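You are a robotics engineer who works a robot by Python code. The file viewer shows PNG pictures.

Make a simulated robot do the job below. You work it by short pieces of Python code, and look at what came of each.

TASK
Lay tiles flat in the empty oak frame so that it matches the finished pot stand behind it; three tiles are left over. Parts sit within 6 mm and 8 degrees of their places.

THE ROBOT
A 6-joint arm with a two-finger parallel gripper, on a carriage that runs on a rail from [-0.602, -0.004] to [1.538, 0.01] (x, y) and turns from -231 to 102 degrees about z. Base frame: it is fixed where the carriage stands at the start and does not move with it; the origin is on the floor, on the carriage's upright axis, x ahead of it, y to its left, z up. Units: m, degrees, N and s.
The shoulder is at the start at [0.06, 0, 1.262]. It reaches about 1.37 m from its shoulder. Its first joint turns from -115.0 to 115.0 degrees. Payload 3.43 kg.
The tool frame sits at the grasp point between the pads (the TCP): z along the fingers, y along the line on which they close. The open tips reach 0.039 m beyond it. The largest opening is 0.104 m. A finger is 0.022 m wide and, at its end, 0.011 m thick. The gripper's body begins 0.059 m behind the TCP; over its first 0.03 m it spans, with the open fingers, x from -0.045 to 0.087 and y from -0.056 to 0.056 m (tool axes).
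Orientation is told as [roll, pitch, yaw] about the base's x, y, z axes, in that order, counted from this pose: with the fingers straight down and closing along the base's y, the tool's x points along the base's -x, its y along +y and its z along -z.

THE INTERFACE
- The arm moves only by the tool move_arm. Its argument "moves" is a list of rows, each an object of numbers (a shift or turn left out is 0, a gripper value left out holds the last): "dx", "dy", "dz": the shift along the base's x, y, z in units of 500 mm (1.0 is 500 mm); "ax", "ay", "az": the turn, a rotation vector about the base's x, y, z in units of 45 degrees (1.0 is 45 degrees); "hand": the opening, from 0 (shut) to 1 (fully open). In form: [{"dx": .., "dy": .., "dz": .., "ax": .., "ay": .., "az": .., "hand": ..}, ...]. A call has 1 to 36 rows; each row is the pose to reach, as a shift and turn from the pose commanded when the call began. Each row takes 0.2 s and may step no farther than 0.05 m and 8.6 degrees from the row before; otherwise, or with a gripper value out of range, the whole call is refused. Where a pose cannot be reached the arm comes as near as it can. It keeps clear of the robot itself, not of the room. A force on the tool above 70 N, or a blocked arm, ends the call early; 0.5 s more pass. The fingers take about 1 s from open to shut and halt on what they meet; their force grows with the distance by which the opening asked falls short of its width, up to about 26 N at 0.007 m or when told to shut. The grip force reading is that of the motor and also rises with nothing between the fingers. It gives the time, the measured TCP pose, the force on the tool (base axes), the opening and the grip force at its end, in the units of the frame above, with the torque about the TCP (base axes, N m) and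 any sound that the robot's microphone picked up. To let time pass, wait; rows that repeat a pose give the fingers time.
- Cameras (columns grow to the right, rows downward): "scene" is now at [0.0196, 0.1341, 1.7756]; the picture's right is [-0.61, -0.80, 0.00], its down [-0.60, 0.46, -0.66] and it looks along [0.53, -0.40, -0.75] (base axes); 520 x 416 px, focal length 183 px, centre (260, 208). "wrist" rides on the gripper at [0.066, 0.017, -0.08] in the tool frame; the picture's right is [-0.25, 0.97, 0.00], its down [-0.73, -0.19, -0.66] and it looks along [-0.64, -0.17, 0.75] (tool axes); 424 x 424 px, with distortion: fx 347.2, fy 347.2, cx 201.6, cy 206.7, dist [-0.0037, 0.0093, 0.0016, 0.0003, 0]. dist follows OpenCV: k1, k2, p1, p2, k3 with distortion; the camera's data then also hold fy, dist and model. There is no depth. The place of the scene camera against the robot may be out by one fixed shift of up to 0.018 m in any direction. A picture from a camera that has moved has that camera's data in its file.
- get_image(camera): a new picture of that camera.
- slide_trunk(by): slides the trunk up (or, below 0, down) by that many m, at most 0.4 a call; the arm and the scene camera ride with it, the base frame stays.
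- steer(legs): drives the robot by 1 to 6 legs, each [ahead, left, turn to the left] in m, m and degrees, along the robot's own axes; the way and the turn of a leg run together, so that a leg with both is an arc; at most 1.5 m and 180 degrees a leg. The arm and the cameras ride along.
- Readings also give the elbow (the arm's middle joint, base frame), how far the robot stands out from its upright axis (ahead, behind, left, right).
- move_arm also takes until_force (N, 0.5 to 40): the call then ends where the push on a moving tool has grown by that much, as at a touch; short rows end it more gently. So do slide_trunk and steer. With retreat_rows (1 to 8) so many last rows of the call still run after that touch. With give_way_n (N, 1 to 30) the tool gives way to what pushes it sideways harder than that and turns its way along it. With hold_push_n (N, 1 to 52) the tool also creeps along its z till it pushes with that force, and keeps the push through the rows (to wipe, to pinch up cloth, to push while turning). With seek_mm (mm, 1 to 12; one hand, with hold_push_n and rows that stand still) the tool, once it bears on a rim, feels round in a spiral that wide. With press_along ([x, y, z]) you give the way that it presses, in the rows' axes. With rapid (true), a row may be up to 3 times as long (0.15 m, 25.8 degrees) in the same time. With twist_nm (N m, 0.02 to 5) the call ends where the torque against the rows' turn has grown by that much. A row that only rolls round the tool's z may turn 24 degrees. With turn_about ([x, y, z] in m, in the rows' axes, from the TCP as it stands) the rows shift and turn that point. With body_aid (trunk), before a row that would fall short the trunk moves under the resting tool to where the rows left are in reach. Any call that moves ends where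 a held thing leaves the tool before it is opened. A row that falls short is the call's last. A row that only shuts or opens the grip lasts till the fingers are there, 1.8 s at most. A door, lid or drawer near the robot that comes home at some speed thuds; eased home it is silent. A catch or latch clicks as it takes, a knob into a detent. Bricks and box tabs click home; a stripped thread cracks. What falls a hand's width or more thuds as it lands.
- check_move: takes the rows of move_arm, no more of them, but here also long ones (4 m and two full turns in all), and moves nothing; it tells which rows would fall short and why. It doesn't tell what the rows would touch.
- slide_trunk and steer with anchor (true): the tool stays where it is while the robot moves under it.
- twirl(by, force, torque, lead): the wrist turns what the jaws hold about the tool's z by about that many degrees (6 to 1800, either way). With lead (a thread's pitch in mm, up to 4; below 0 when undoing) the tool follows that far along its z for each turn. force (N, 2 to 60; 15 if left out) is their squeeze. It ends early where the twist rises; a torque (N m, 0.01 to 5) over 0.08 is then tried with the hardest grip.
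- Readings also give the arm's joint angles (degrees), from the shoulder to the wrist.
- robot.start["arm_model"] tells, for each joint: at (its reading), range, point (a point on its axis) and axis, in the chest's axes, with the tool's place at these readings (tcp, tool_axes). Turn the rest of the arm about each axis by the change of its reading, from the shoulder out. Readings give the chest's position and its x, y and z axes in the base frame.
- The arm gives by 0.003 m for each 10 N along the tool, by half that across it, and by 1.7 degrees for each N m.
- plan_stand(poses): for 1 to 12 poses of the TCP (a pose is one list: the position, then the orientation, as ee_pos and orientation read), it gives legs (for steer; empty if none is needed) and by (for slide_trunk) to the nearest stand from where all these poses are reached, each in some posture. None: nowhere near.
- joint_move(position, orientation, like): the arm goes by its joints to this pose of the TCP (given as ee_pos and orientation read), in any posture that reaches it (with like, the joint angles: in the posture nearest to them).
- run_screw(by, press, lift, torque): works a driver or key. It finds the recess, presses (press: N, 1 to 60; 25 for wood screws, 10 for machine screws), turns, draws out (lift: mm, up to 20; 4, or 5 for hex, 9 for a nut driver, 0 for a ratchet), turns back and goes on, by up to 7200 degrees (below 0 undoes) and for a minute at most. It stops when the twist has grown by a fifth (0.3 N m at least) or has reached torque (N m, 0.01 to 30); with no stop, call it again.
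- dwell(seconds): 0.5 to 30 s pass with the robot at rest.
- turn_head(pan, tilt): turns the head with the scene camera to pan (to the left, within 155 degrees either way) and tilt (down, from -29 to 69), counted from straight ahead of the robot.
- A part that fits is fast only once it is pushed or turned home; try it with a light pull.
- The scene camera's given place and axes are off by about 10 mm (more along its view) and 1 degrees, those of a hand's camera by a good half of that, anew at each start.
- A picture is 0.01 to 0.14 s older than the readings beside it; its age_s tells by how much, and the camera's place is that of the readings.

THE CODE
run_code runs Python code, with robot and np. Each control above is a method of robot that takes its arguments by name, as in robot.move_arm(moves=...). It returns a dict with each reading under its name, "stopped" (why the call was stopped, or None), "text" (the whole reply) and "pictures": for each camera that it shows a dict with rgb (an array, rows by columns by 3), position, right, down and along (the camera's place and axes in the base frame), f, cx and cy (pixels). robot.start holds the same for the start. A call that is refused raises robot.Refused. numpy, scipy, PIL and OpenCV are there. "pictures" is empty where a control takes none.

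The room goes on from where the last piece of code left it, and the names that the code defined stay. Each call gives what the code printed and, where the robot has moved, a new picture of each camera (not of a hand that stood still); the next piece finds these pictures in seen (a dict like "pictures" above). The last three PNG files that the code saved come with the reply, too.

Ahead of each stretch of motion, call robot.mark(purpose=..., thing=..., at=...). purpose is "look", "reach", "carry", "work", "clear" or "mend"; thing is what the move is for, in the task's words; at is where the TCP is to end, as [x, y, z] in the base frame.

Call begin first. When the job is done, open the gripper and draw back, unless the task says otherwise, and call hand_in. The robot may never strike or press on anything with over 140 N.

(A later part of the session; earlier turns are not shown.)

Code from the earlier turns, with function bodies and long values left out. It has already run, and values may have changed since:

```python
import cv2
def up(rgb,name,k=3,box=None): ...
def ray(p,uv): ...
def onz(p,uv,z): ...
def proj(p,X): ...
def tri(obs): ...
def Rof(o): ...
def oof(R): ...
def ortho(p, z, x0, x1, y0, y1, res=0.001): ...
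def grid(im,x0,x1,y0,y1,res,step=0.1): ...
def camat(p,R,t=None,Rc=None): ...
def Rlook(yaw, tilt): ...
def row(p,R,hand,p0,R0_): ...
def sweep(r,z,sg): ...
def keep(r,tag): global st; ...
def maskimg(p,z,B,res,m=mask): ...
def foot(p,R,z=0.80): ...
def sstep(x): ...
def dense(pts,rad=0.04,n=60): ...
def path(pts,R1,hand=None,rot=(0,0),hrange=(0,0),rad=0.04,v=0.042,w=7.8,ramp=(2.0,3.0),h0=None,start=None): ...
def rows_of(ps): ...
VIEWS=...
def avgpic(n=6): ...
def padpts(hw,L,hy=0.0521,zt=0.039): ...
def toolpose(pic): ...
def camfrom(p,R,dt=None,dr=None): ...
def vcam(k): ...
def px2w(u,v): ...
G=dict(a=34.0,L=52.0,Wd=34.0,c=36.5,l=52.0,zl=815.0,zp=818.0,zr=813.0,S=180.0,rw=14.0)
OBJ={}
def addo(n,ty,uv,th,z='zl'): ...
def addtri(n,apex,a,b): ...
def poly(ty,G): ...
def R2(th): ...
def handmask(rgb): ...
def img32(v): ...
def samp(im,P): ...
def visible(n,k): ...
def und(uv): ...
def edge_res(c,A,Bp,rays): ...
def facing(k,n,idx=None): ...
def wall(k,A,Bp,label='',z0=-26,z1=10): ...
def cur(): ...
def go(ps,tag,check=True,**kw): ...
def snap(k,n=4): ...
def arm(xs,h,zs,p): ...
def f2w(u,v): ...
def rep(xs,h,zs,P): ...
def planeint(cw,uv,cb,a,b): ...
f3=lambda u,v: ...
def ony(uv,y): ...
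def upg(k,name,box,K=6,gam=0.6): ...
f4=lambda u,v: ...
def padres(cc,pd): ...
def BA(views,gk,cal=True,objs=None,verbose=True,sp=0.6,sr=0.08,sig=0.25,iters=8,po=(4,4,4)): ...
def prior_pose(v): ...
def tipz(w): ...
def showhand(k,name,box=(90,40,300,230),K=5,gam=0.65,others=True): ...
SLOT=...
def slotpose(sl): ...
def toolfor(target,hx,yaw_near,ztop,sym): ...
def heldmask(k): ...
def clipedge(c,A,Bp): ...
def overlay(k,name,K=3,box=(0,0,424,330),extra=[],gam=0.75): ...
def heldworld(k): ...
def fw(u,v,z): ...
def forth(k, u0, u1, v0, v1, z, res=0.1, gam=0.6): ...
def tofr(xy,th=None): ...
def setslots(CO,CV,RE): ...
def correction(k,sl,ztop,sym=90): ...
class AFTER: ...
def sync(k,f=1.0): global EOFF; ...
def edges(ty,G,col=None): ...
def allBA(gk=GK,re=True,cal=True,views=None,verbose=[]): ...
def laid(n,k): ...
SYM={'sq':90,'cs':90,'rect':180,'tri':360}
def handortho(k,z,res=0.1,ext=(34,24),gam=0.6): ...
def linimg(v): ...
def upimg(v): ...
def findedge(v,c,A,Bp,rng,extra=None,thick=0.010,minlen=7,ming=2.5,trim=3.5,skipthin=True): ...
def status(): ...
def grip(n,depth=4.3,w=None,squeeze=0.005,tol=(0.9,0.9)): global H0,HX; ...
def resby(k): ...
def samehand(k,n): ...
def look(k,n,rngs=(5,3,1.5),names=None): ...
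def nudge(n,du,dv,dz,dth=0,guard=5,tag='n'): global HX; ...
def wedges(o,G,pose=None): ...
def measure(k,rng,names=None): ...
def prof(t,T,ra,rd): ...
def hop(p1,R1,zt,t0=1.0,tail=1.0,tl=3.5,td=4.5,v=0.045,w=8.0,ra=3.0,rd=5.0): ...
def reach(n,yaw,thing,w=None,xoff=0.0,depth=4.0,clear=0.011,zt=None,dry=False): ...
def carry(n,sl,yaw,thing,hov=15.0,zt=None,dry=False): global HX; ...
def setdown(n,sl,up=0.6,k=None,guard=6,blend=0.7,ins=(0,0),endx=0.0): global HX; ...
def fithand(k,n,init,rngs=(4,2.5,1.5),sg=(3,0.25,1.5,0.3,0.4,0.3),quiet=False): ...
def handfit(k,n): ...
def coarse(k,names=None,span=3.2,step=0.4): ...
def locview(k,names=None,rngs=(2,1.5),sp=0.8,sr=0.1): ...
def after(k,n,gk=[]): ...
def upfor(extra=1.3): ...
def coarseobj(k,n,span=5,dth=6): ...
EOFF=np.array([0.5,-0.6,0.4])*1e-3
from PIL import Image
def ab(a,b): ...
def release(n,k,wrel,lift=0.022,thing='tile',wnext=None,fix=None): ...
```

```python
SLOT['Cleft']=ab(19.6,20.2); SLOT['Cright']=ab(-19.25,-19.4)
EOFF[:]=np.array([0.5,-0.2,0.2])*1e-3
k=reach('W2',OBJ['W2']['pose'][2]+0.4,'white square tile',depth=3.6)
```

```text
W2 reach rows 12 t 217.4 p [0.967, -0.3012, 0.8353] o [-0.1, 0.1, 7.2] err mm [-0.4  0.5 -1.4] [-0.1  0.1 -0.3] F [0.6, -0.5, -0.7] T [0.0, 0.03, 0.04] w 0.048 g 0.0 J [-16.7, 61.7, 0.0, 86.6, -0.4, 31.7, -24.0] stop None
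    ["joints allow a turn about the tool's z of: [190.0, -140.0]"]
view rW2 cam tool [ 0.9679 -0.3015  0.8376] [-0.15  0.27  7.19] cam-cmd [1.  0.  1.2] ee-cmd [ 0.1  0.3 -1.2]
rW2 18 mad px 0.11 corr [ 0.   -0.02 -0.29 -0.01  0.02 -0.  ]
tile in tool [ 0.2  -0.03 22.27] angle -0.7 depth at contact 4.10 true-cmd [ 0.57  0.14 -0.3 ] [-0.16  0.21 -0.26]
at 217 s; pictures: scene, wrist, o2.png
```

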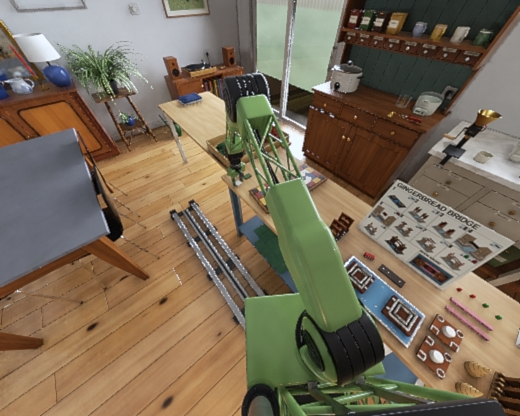

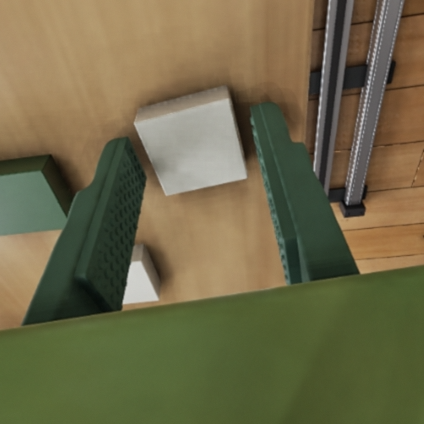

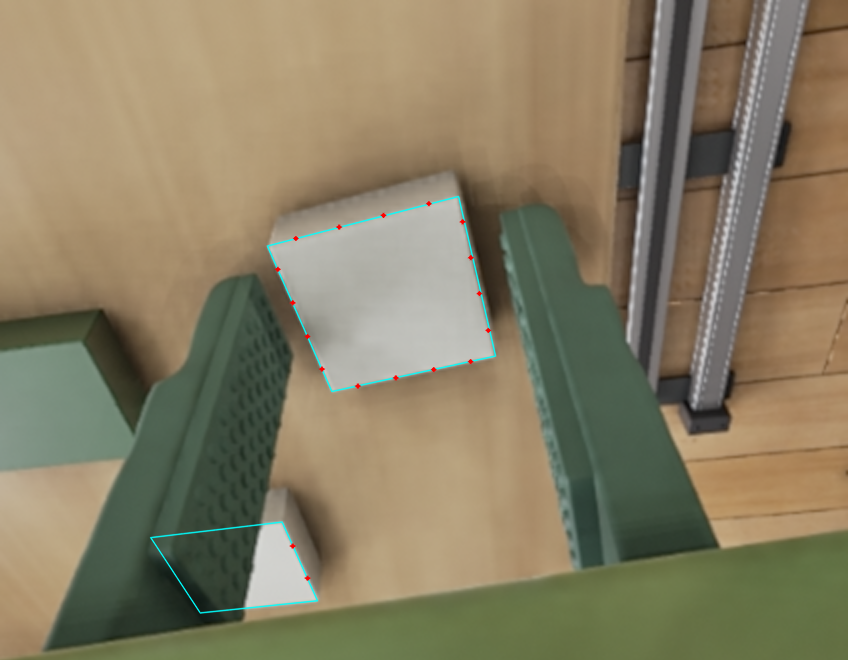

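```python
print('W1',OBJ['W1']['pose'],OBJ['W1'].get('sd'))
grip('W2',depth=3.6)
carry('W2','Cright',38,'white square tile to the middle of the frame',hov=15.5)
```

```text
W1 [1048.92686653 -356.30941314    2.53299645] [1.49867762 0.47299779 1.12918427]
W2 grip rows 2 t 218.4 p [0.9686, -0.3031, 0.8359] o [-0.1, 0.1, 7.2] err mm [ 1.2 -1.4 -0.8] [-0.1  0.1 -0.3] F [0.5, 0.2, 0.5] T [0.03, -0.06, -0.01] w 0.0367 g 15.0 J [-16.6, 61.8, 0.0, 86.5, -0.3, 31.8, -24.1] stop None
    ['mean force: [-0.03, -0.04, 0.1]', "joints allow a turn about the tool's z of: [190.0, -140.0]"]
view gW2 cam tool [ 0.9677 -0.3027  0.8368] [-0.19  0.18  7.18] cam-cmd [ 0.8 -1.2  0.4] ee-cmd [ 1.7 -1.6 -0.6]
expected [ 0.2   0.15 -0.   22.07  0.    0.  ]
in hand [ 1.3   0.1   0.09 21.9  -0.08  0.01] +- [0.19 0.1  0.21 0.26 0.22 0.19] res by edge {1: 0.18, 2: 0.05, 3: 0.03}
depth 4.41
W2 carry rows 12 t 221.1 p [0.7228, -0.4038, 0.8619] o [0.0, -0.1, 38.0] err mm [ 0.3 -1.3  0.6] [ 0.1 -0.1 -0.4] F [0.1, 0.9, 0.4] T [-0.01, -0.01, 0.02] w 0.0367 g 14.8 J [-3.1, 52.7, 0.0, 114.1, -0.1, 13.2, -68.7] stop None
    ["joints allow a turn about the tool's z of: [240.0, -100.0]"]
view hW2 cam tool [ 0.7222 -0.403   0.8609] [ 0.05  0.09 38.08] cam-cmd [ 0.2 -0.7 -0.3] ee-cmd [ 0.8 -1.5  0.8]
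   slip? [0.04 0.03 0.07 0.02 0.   0.  ] 10
hW2 144 mad px 0.28 corr [ 0.31 -0.13 -0.39 -0.13  0.03  0.05]
true-cmd [ 0.83 -1.2  -0.13] [-0.12  0.07 -0.25] | held in frame [-26.91  -0.89  44.75] top 839.10 tilt [-0.   0.1] sd [0.04 0.04 0.05 0.03 0.03 0.02]
held in frame [-26.91  -0.89  44.75] top 839.10 slot (-27.32967709286006, 0.10606601717798111, 45) -> shift [ -0.3    1.04 -15.17] turn 0.25
at 221 s; pictures: scene, wrist, o3.png, o1.png
```

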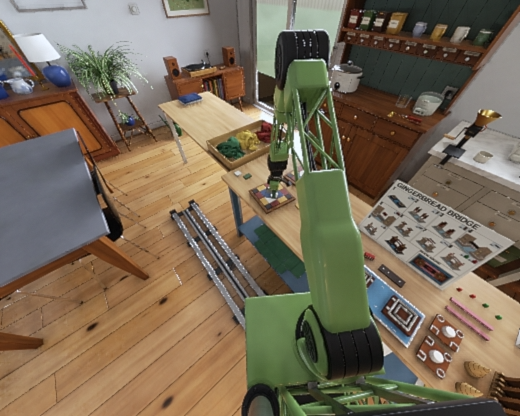

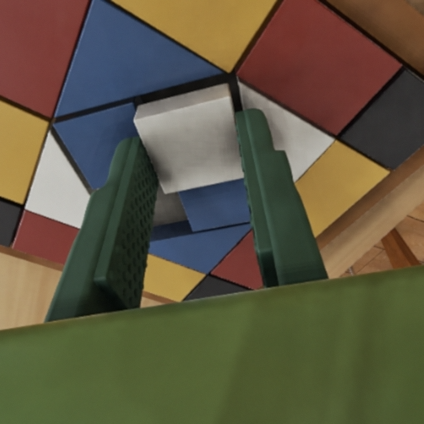

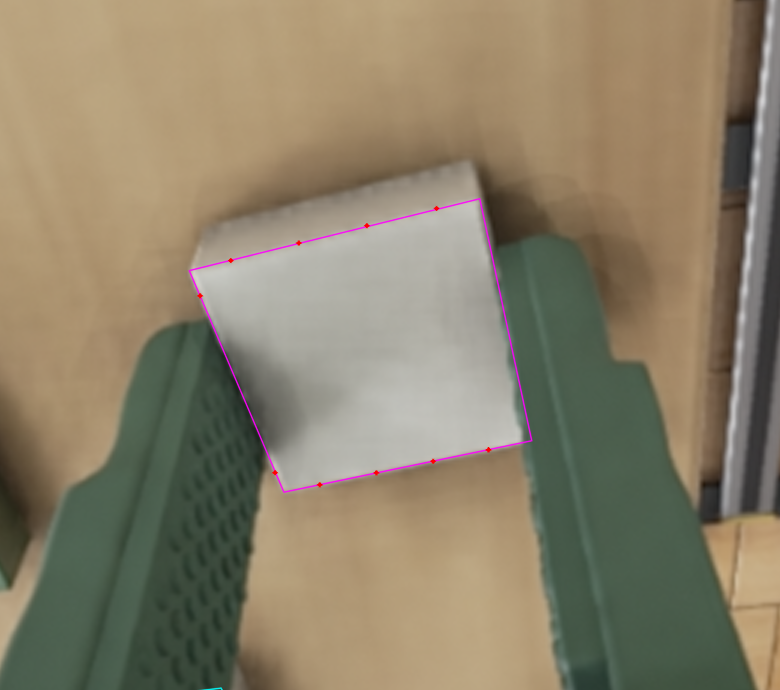

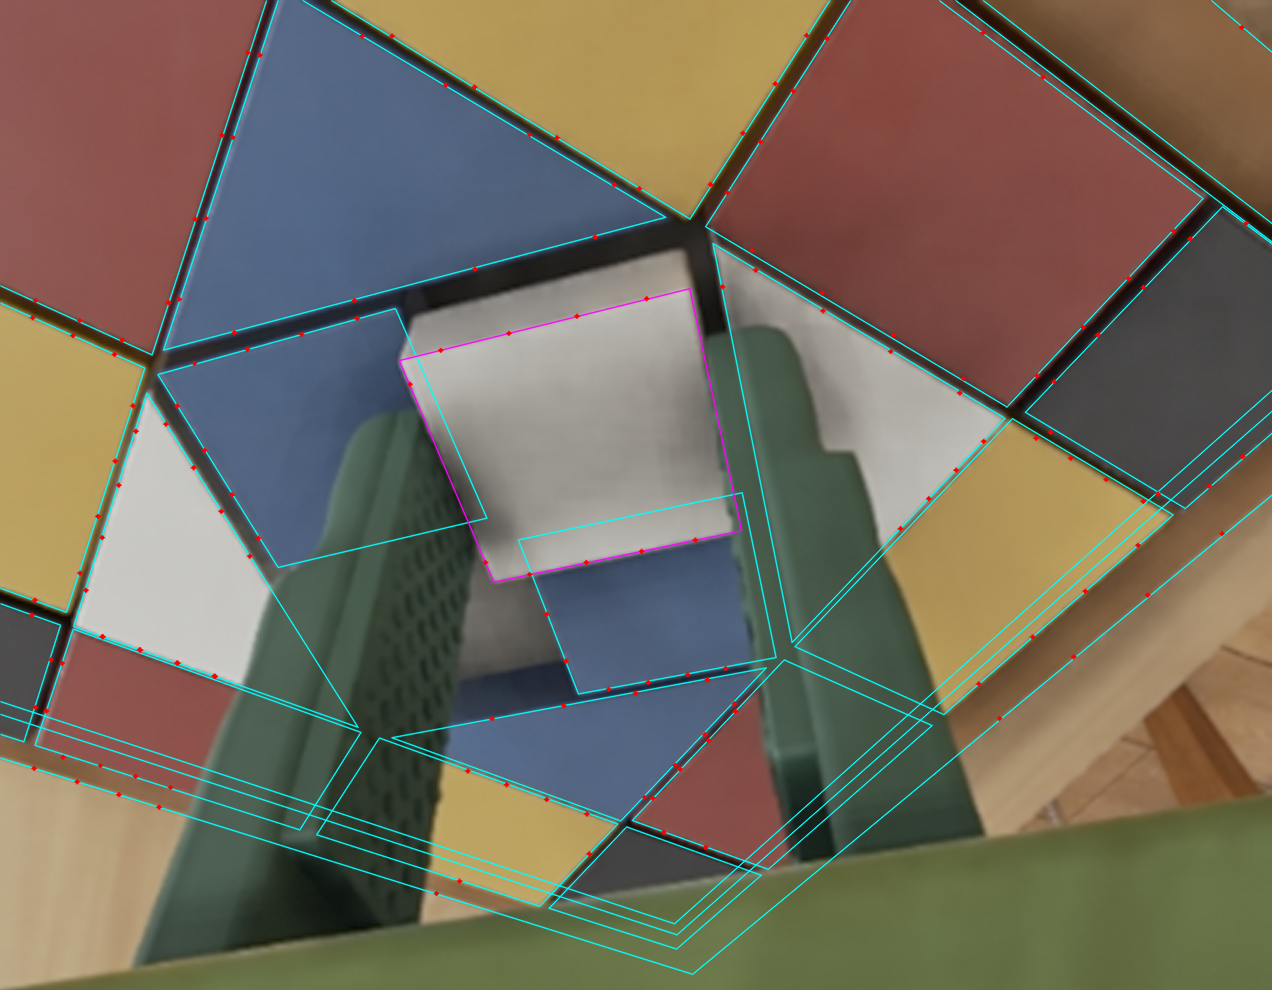

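```python
r=setdown('W2','Cright',up=upfor(1.4),ins=(0,0),blend=0.55,guard=4)
```

```text
held in frame [-26.91  -0.89  44.75] top 839.10 slot (-27.32967709286006, 0.10606601717798111, 45) -> shift [-0.3   1.04 -9.36] turn 0.25
W2 set rows 8 t 222.8 p [0.7206, -0.4024, 0.8507] o [0.0, -0.1, 38.0] err mm [-2.  -0.5 -1. ] [ 0.1 -0.1 -0.6] F [0.3, -0.1, 0.4] T [0.01, 0.03, -0.03] w 0.0367 g 15.2 J [-3.1, 53.5, 0.0, 114.2, 0.0, 12.4, -68.7] stop None
    ["joints allow a turn about the tool's z of: [240.0, -100.0]"]
view sW2 cam tool [ 0.7212 -0.4028  0.8518] [ 0.09  0.03 38.03] cam-cmd [-0.8 -1.1  0.3] ee-cmd [-1.5 -0.7 -0.8]
   slip? [0.05 0.03 0.08 0.04 0.01 0.  ] 10
sW2 138 mad px 0.32 corr [ 0.82 -0.12  0.13 -0.16  0.01  0.04]
true-cmd [-0.33 -1.02 -0.14] [-0.11  0.04 -0.54] | held in frame [-28.05  -0.23  44.71] top 829.49 tilt [-0.   0.1] sd [0.03 0.03 0.04 0.03 0.03 0.02]
at 223 s; pictures: scene, wrist, o2.png
```

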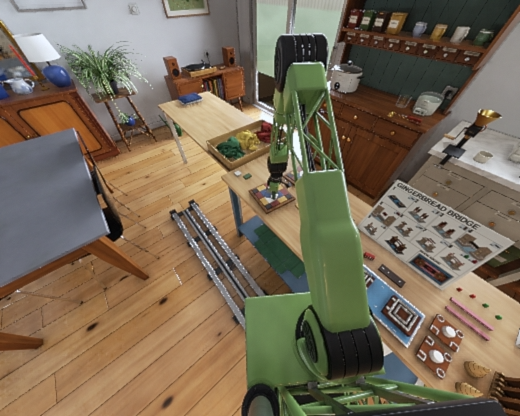

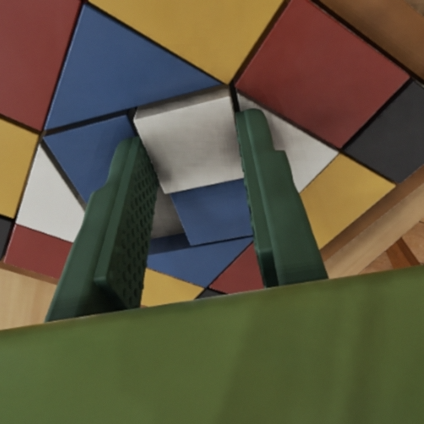

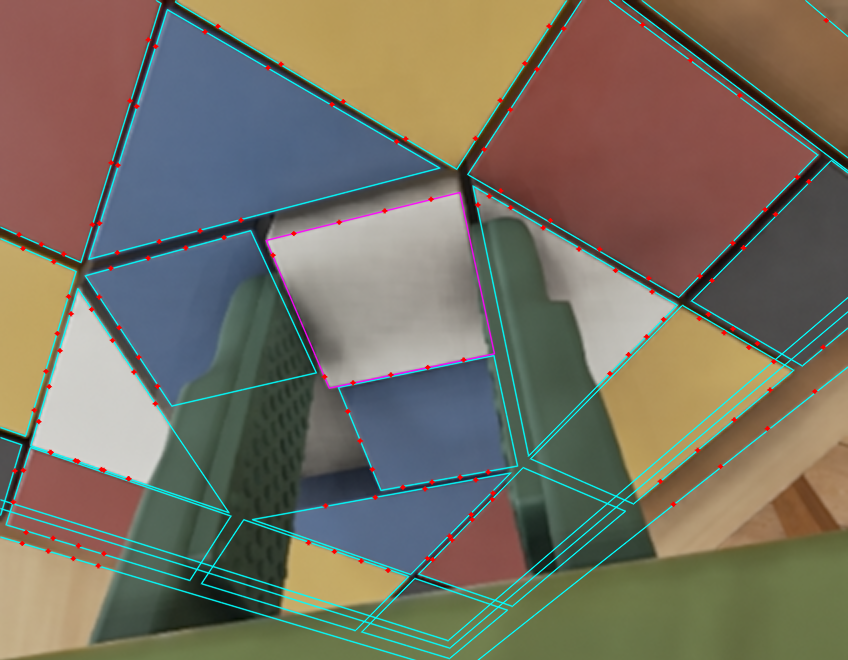

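```python
release('W2','sW2',0.0405,lift=0.018,thing='white square tile',wnext=0.049)
print(OBJ['W1'])
# top-down view of the last square from the stored pick view
k='rW2'; c=vcam(k); xs,ys=np.meshgrid(np.arange(1020,1080,0.1),np.arange(-325,-390,-0.1)); X=np.stack([xs,ys,np.full(xs.shape,G['zl'])],-1)*1e-3
uv=((proj(c,X.reshape(-1,3))+0.5)*4-0.5).astype(np.float32).reshape(*xs.shape,2)
im=np.clip(cv2.remap(upimg(VIEWS[k]),uv[...,0],uv[...,1],cv2.INTER_LINEAR),0,255).astype(np.uint8).copy()
o=OBJ['W1']['pose']; P=np.array([[1,1],[1,-1],[-1,-1],[-1,1]])*18.2@R2(o[2]).T+o[:2]
cv2.polylines(im,[np.c_[(P[:,0]-1020)*10,(-325-P[:,1])*10].round().astype(np.int32)],True,(0,255,255),1)
Image.fromarray(im).save('p1.png')
```

```text
W2 release rows 5 t 224.5 p [0.7218, -0.4015, 0.8676] o [0.0, -0.1, 38.0] err mm [-0.8  0.4 -2.1] [ 0.1 -0.1 -0.6] F [-0.3, -0.4, 0.4] T [0.02, -0.02, 0.01] w 0.049 g 0.0 J [-3.2, 52.0, 0.0, 114.4, -0.1, 13.6, -68.6] stop None
    ["joints allow a turn about the tool's z of: [240.0, -100.0]"]
view aW2 cam tool [ 0.7216 -0.4012  0.8696] [ 0.05  0.03 37.95] cam-cmd [-0.5  0.5  0.1] ee-cmd [-0.3  0.2 -1.9]
aW2 178 mad px 0.25 corr [ 0.24 -0.51  0.82 -0.17  0.06  0.06]
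laid W2 [-27.45   0.22  44.78] +- [0.06 0.06 0.25] true-cmd [-0.13 -0.13 -0.1 ]
LK3 [-73.37 -72.92   0.01] | LR2 [-28.38 -72.77  -0.08] | LR1 [-72.88  27.     0.22] | LK1 [ 73.26 -73.39   0.09] | LK2 [-73.67  73.12   0.2 ] | LR3 [ 73.16 -28.18   0.02] | LY2 [ 26.48 -73.26  -0.07] | LY1 [-72.79 -27.44  -0.3 ] | LWT1 [ 38.19 -37.43 -44.48] | LK4 [72.71 73.1   0.13] | LY4 [72.95 27.73 -0.03] | LR4 [27.08 72.87  0.34] | LY3 [-28.69  72.46   0.09] | LBT2 [37.8  37.18 44.91] | LWT2 [-37.24  37.19 -45.  ] | LBT1 [-37.34 -37.72  44.99] | LB1 [  0.02 -28.71 -44.15] | LB2 [ 1.14 28.52 44.63] | LW2 [-27.45   0.22  44.78] | 
{'ty': 'cs', 'pose': array([1048.92686653, -356.30941314,    2.53299645]), 'z': 'zl', 'views': None, 'col': 'W', 'sd': array([1.49867762, 0.47299779, 1.12918427])}
at 225 s; pictures: scene, wrist, o1.png, p1.png
```

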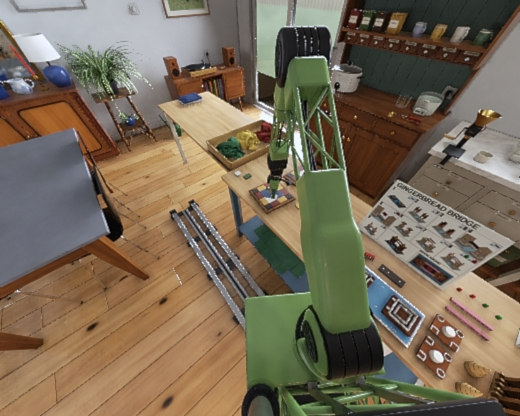

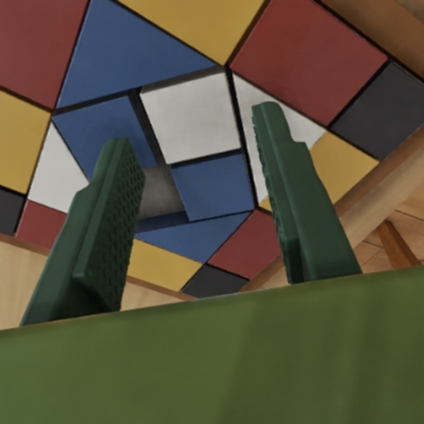

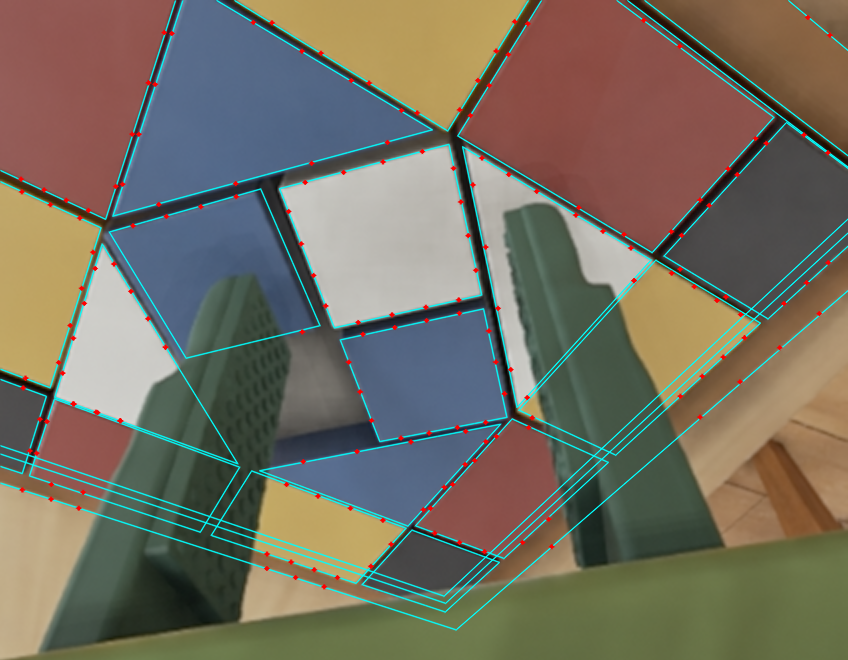

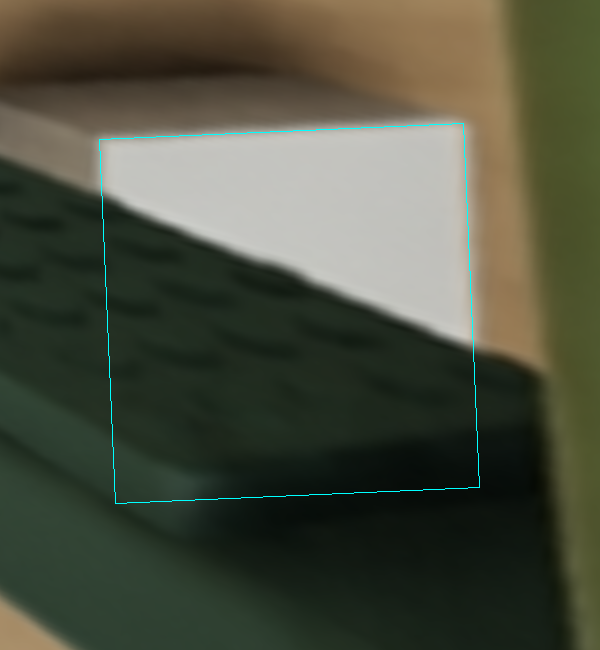

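```python
EOFF[:]=np.array([0.6,0.1,-0.2])*1e-3
k=reach('W1',OBJ['W1']['pose'][2]+0.4,'white square tile',depth=3.5,clear=0.012)
```

```text
W1 reach rows 14 t 227.6 p [1.0506, -0.3564, 0.838] o [0.0, 0.3, 2.9] err mm [ 1.7 -0.1  1.2] [-0.   0.3 -0. ] F [-0.2, 0.0, 0.2] T [-0.02, -0.02, 0.04] w 0.049 g 0.0 J [-15.0, 67.5, 0.0, 68.8, -0.1, 43.9, -21.6] stop None
    ["joints allow a turn about the tool's z of: [190.0, -150.0]"]
view rW1 cam tool [ 1.0512 -0.357   0.8387] [0.03 0.26 2.9 ] cam-cmd [ 2.9 -0.6  1.7] ee-cmd [2.3 0.  1. ]
rW1 16 mad px 0.11 corr [-0.   -0.   -0.12 -0.01  0.02  0.  ]
tile in tool [ 1.25  0.81 24.34] angle 0.3 depth at contact 2.04 true-cmd [ 2.58 -0.3   1.26] [-0.    0.29 -0.03]
at 228 s; pictures: scene, wrist, o2.png
```

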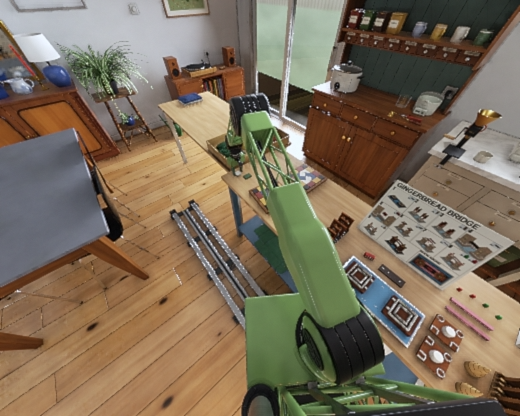

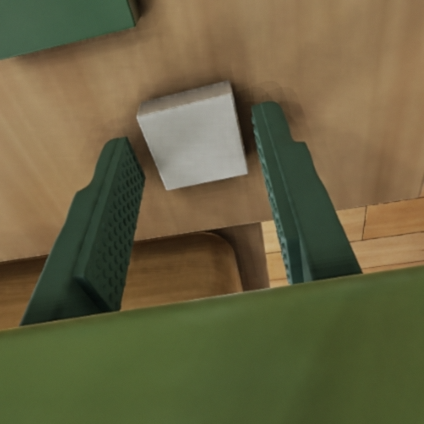

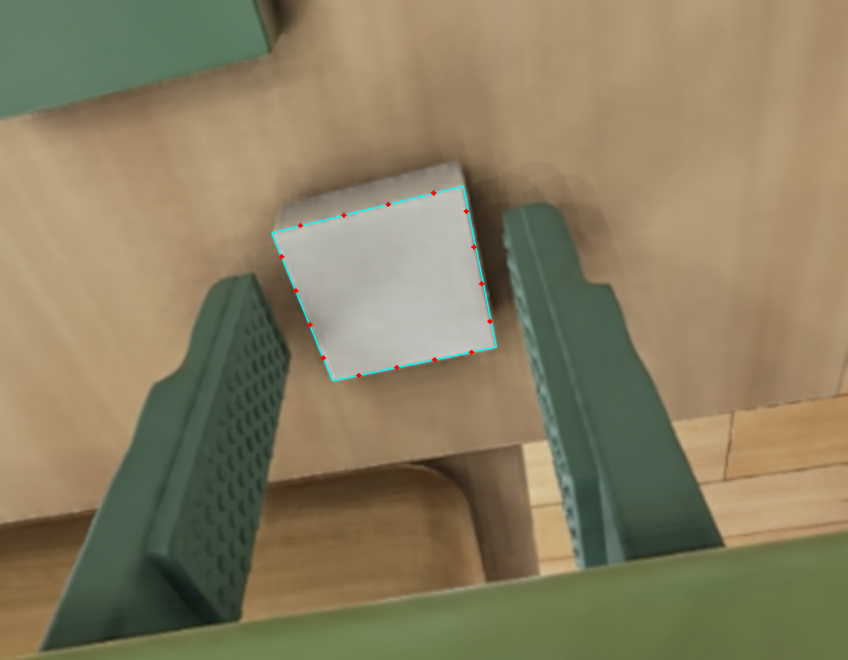

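```python
grip('W1',depth=3.4)
```

```text
W1 grip rows 3 t 228.4 p [1.0494, -0.3554, 0.8359] o [0.0, 0.2, 2.3] err mm [0.5 0.1 0.5] [-0.   0.2 -0.6] F [0.8, -0.1, 0.4] T [0.0, -0.01, -0.04] w 0.0367 g 15.7 J [-15.0, 67.5, 0.0, 69.0, -0.1, 43.6, -21.0] stop None
    ['mean force: [0.03, 0.11, 0.07]', "joints allow a turn about the tool's z of: [190.0, -150.0]"]
view gW1 cam tool [ 1.049  -0.3565  0.8358] [-0.02  0.1   2.4 ] cam-cmd [ 0.7 -0.9  0.2] ee-cmd [1.1 0.2 0.3]
expected [ 1.26  0.15  0.   22.77  0.    0.  ]
in hand [ 0.41  0.05 -0.06 22.43 -0.1   0.04] +- [0.2  0.1  0.21 0.27 0.22 0.19] res by edge {1: 0.25, 2: 0.09, 3: 0.05}
depth 3.89
at 228 s; pictures: scene, wrist, o3.png
```

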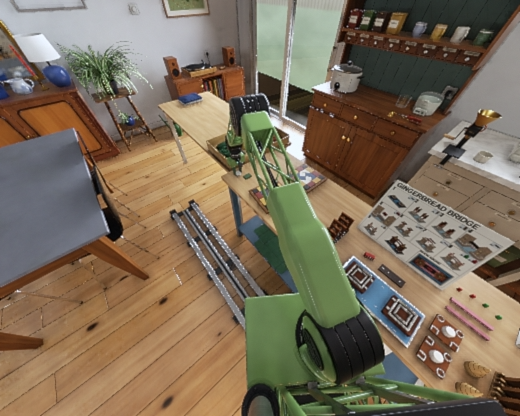

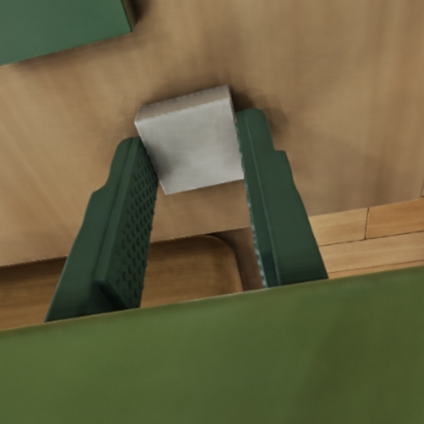

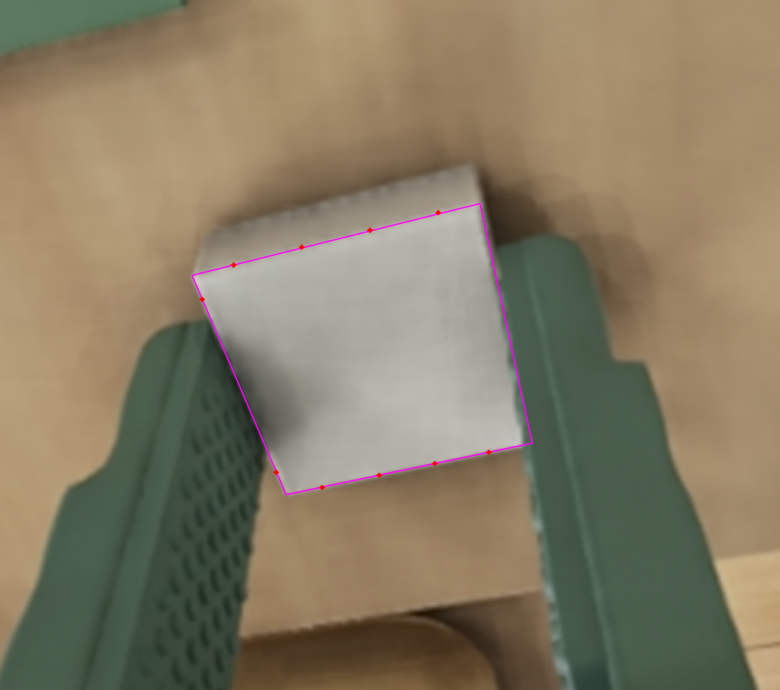

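```python
SLOT['Cleft']=ab(19.5,20.1)
carry('W1','Cleft',38,'white square tile to the last pocket of the frame',hov=15.5)
```

```text
W1 carry rows 13 t 231.4 p [0.7768, -0.4109, 0.8607] o [0.2, 0.1, 37.8] err mm [ 0.2 -0.8 -1.2] [ 0.1  0.2 -0.4] F [-0.3, 0.3, 0.2] T [0.04, -0.01, 0.01] w 0.0367 g 14.9 J [-4.7, 54.3, 0.0, 107.0, -0.3, 19.0, -66.6] stop None
    ["joints allow a turn about the tool's z of: [240.0, -100.0]"]
view hW1 cam tool [ 0.7764 -0.412   0.8611] [ 0.16  0.18 37.72] cam-cmd [ 0.3 -1.8 -0.9] ee-cmd [ 0.8 -0.7 -1.4]
   slip? [ 0.11 -0.01 -0.14 -0.02 -0.02 -0.  ] 10
hW1 120 mad px 0.25 corr [ 0.39  0.25  0.9  -0.15 -0.07  0.08]
true-cmd [ 0.93 -1.02 -0.24] [-0.11  0.15 -0.39] | held in frame [28.41 -1.55 44.61] top 839.39 tilt [0.1 0.1] sd [0.04 0.04 0.04 0.03 0.04 0.02]
held in frame [28.41 -1.55 44.61] top 839.39 slot (28.00142853498728, -0.4242640687119295, 45) -> shift [ -0.27   1.16 -15.46] turn 0.39
at 231 s; pictures: scene, wrist, o1.png
```

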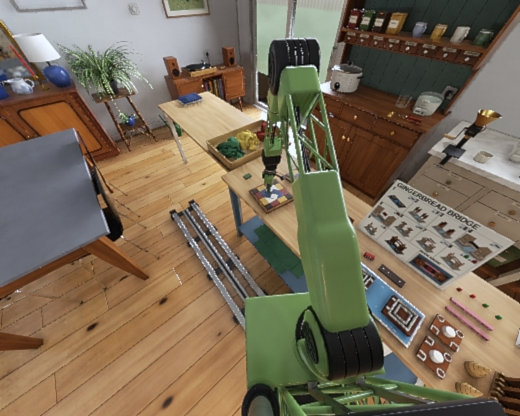

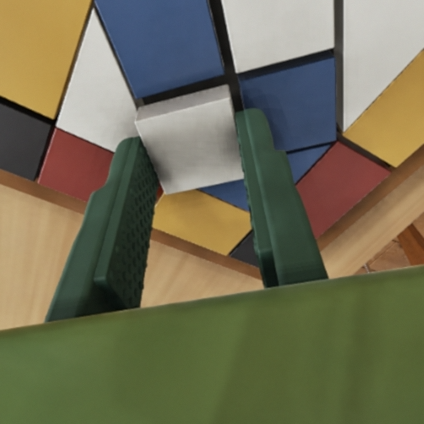

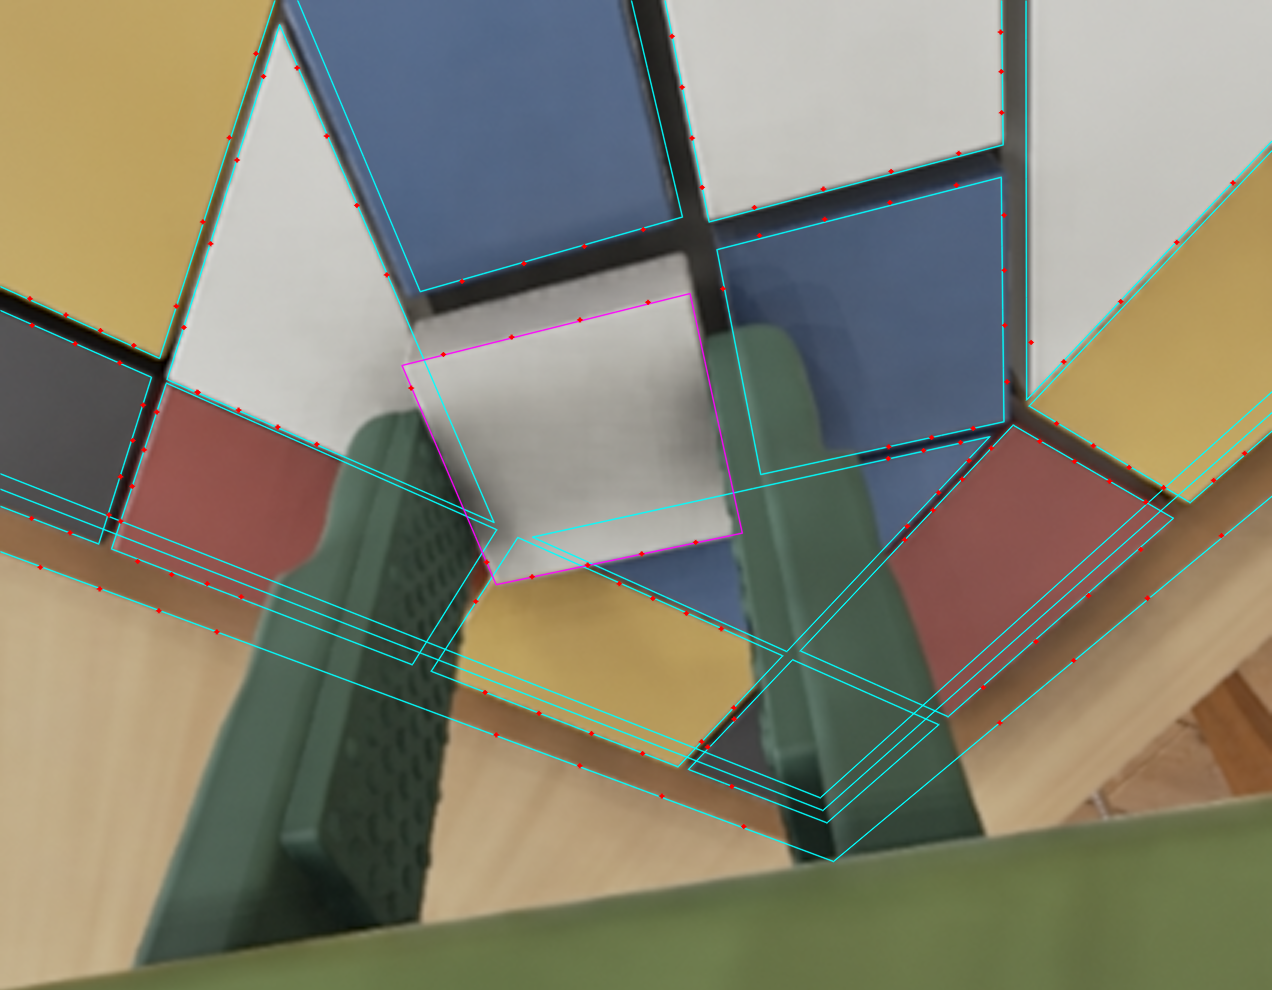

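```python
r=setdown('W1','Cleft',up=upfor(1.9),ins=(0,0),blend=0.55,guard=4)
```

```text
held in frame [28.41 -1.55 44.61] top 839.39 slot (28.00142853498728, -0.4242640687119295, 45) -> shift [-0.27  1.16 -9.67] turn 0.39
W1 set rows 8 t 233.4 p [0.7771, -0.4093, 0.8505] o [-0.4, 0.0, 38.2] err mm [ 0.3 -0.1 -1.4] [-0.3 -0.2 -0.4] F [-0.3, 0.1, -0.6] T [0.0, -0.02, -0.02] w 0.0367 g 15.7 J [-4.8, 54.9, 0.0, 107.3, -0.6, 17.6, -66.7] stop None
    ["joints allow a turn about the tool's z of: [240.0, -100.0]"]
view sW1 cam tool [ 0.776  -0.41    0.8526] [-0.14  0.13 38.19] cam-cmd [-0.3 -0.7  0.5] ee-cmd [ 0.9  0.  -1.6]
   slip? [ 0.07  0.03 -0.05  0.01 -0.01 -0.01] 10
sW1 118 mad px 0.27 corr [ 0.44 -0.2   0.78 -0.22 -0.11  0.1 ]
true-cmd [ 0.74 -0.52  0.24] [-0.45 -0.18 -0.3 ] | held in frame [ 28.4   -0.36 -44.91] top 829.90 tilt [-0.3  0.4] sd [0.04 0.03 0.04 0.03 0.04 0.02]
at 233 s; pictures: scene, wrist, o2.png
```

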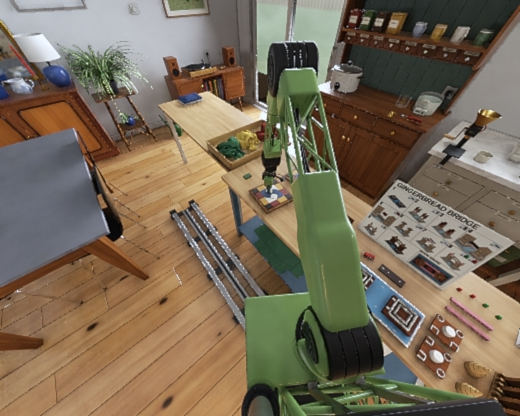

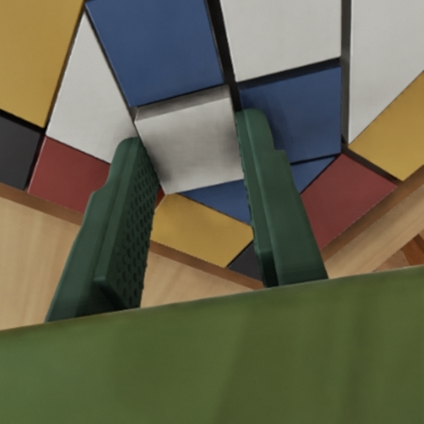

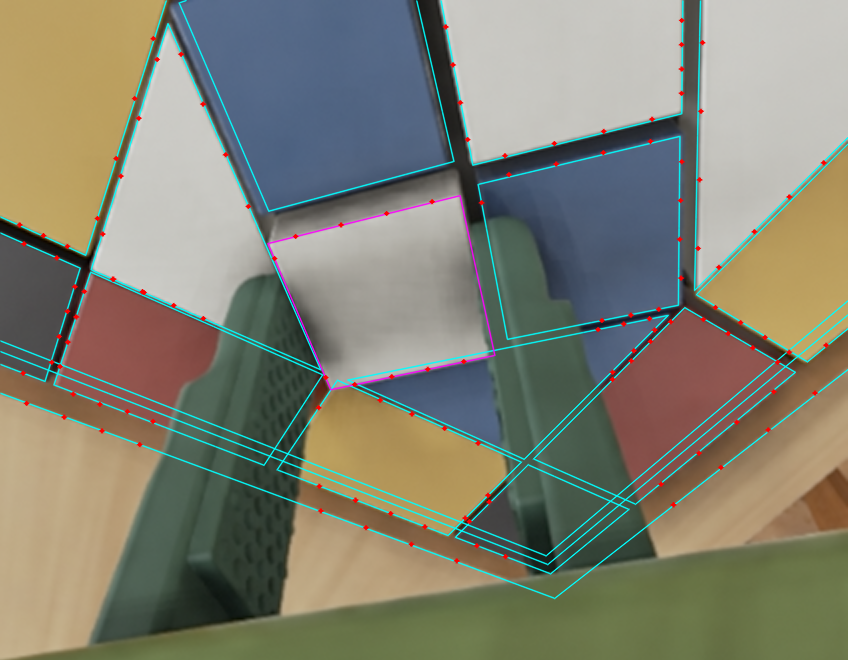

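```python
p,R=cur(); pe=np.array([0.625,-0.447,1.09]); laid('W1','sW1')
h=0.041/0.104; ps=[(p,R,h)]; N=13
for k_ in range(1,N+1):
    fz=prof(k_,N,6,5); fx=prof(k_-2.5,N-2.5,4,5)
    q=np.r_[p[:2]+(pe-p)[:2]*fx,p[2]+(pe[2]-p[2])*fz]
    ps.append((q,R,h if q[2]-p[2]<0.025 else 1.0))
print([((a-p)*1000).round(0).tolist()+[round(c,2)] for a,b,c in ps])
robot.mark(purpose='clear',thing='white square tile and the filled frame',at=pe.tolist())
r=go(ps,'final clear'); snap('END')
Image.fromarray(cv2.resize(np.clip(VIEWS['END']['pic']['rgb'],0,255).astype(np.uint8),None,fx=2.5,fy=2.5,interpolation=cv2.INTER_CUBIC)).save('p1.png')
```

```text
[[0.0, 0.0, 0.0, 0.39], [0.0, 0.0, 1.0, 0.39], [0.0, 0.0, 5.0, 0.39], [-0.0, -0.0, 17.0, 0.39], [-4.0, -1.0, 37.0, 1.0], [-17.0, -4.0, 64.0, 1.0], [-38.0, -9.0, 95.0, 1.0], [-63.0, -16.0, 127.0, 1.0], [-89.0, -22.0, 159.0, 1.0], [-113.0, -28.0, 189.0, 1.0], [-133.0, -33.0, 215.0, 1.0], [-146.0, -36.0, 230.0, 1.0], [-151.0, -38.0, 237.0, 1.0], [-152.0, -38.0, 238.0, 1.0]]
final clear rows 14 t 236.9 p [0.6243, -0.4499, 1.0889] o [-0.1, 0.1, 38.3] err mm [-0.7 -2.9 -1.1] [-0.1  0.  -0.3] F [-0.4, -0.8, 0.8] T [0.03, 0.01, -0.02] w 0.1039 g 0.0 J [4.5, 32.7, 0.0, 118.9, -0.3, 28.3, -76.4] stop None
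    ["joints allow a turn about the tool's z of: [250.0, -90.0]"]
view END cam tool [ 0.6243 -0.4496  1.0908] [-0.06  0.18 38.25] cam-cmd [-0.1 -2.5  0.6] ee-cmd [-0.1 -2.8 -1.3]
at 237 s; pictures: scene, wrist, p1.png
```

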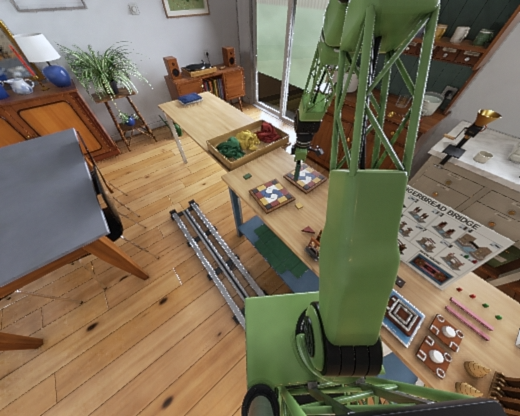

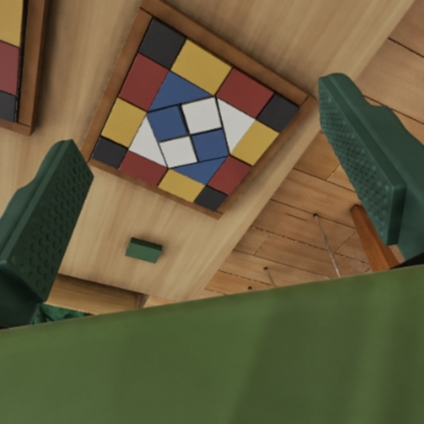

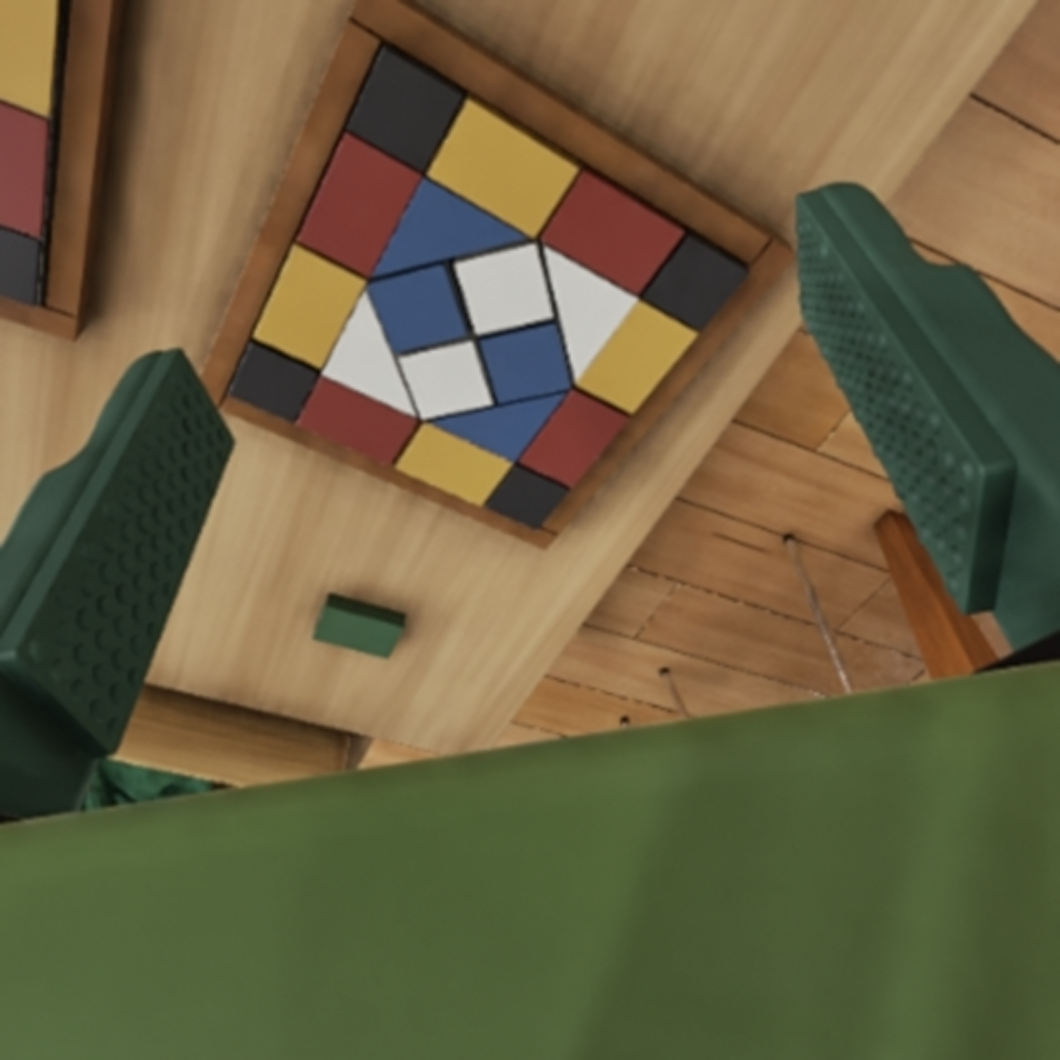

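```python
k='END'
try:
    locview(k)
except Exception as e: print('locview',e)
Ls=[n for n in OBJ if n.startswith('L')]
old={n:OBJ[n]['pose'].copy() for n in Ls}
NOM={'LK3':(-72,-72,0),'LK1':(72,-72,0),'LK2':(-72,72,0),'LK4':(72,72,0),'LR2':(-27,-72,0),'LY2':(27,-72,0),'LR4':(27,72,0),'LY3':(-27,72,0),
'LY1':(-72,-27,90),'LR1':(-72,27,90),'LR3':(72,-27,90),'LY4':(72,27,90),'LWT1':(36,-36,-45),'LBT2':(36,36,45),'LWT2':(-36,36,135),'LBT1':(-36,-36,-135),
'LB1':(0,-27,45),'LB2':(0,27,45),'LW2':(-27,0,45),'LW1':(27,0,45)}
for rng in (2.5,1.5):
    measure(k,rng); BA([k],[],cal=False,objs=Ls,verbose=rng==1.5,sp=0.45,sr=0.07,po=(1.0,1.0,1.0))
fr=OBJ['FR']['pose']
for n in Ls:
    q=tofr(OBJ[n]['pose']); sym=SYM[OBJ[n]['ty']]; dth=(OBJ[n]['pose'][2]-fr[2]-NOM[n][2]+sym/2)%sym-sym/2
    print(n,q.round(1),'off %.1f mm %.1f deg'%(np.linalg.norm(q-NOM[n][:2]),dth),'vs earlier %.1f'%np.linalg.norm((OBJ[n]['pose']-old[n])[:2]))
a=forth(k,-120,120,-120,120,G['zp'],res=0.4,gam=0.9); b=forth('W1',-110,130,-400,-160,G['zp'],res=0.4,gam=0.9)
Image.fromarray(np.hstack([b,a])).save('p1.png'); overlay(k,'o1.png',K=4,box=(70,0,330,240))
sc=robot.get_image(camera='scene')['pictures']['scene']['rgb']
Image.fromarray(cv2.resize(sc[110:290,200:380],None,fx=5,fy=5,interpolation=cv2.INTER_CUBIC)).save('p2.png')
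```

```text
END 113 mad px 0.16 corr [ 0.04  0.28  0.69 -0.07 -0.02 -0.01]
END 123 mad px 0.13 corr [-0.04 -0.44  0.23 -0.04 -0.05 -0.02]
LK3 [-71.5 -71.5] off 0.7 mm -0.7 deg vs earlier 2.3
LR2 [-25.9 -73.3] off 1.7 mm -0.2 deg vs earlier 2.5
LR1 [-71.4  26.1] off 1.1 mm -0.3 deg vs earlier 1.7
LK1 [ 73.  -72.2] off 1.1 mm 0.1 deg vs earlier 1.2
LK2 [-71.1  72.4] off 1.0 mm 0.2 deg vs earlier 2.6
LR3 [ 72.2 -28.7] off 1.7 mm 0.1 deg vs earlier 1.1
LY2 [ 26.3 -73.7] off 1.9 mm -0.1 deg vs earlier 0.5
LY1 [-72.9 -28.4] off 1.7 mm -0.6 deg vs earlier 1.0
LWT1 [ 38.  -38.2] off 2.9 mm 0.5 deg vs earlier 0.8
LK4 [73.1 72.5] off 1.2 mm 0.1 deg vs earlier 0.7
LY4 [73.  26.6] off 1.1 mm -0.2 deg vs earlier 1.2
LR4 [27.1 72.1] off 0.1 mm 0.4 deg vs earlier 0.8
LY3 [-28.1  71.3] off 1.3 mm 0.0 deg vs earlier 1.3
LBT2 [38.7 38.1] off 3.4 mm 0.2 deg vs earlier 1.3
LWT2 [-37.4  36.7] off 1.6 mm -0.2 deg vs earlier 0.5
LBT1 [-38.9 -36.9] off 3.0 mm -0.2 deg vs earlier 1.7
LB1 [ -0.2 -29. ] off 2.0 mm 0.9 deg vs earlier 0.4
LB2 [ 2.8 29.7] off 3.9 mm -0.4 deg vs earlier 2.1
LW2 [-27.4  -0.6] off 0.7 mm -0.3 deg vs earlier 0.8
LW1 [28.6 -1.1] off 1.9 mm 0.1 deg vs earlier 0.8
at 237 s; pictures: p1.png, o1.png, p2.png
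```

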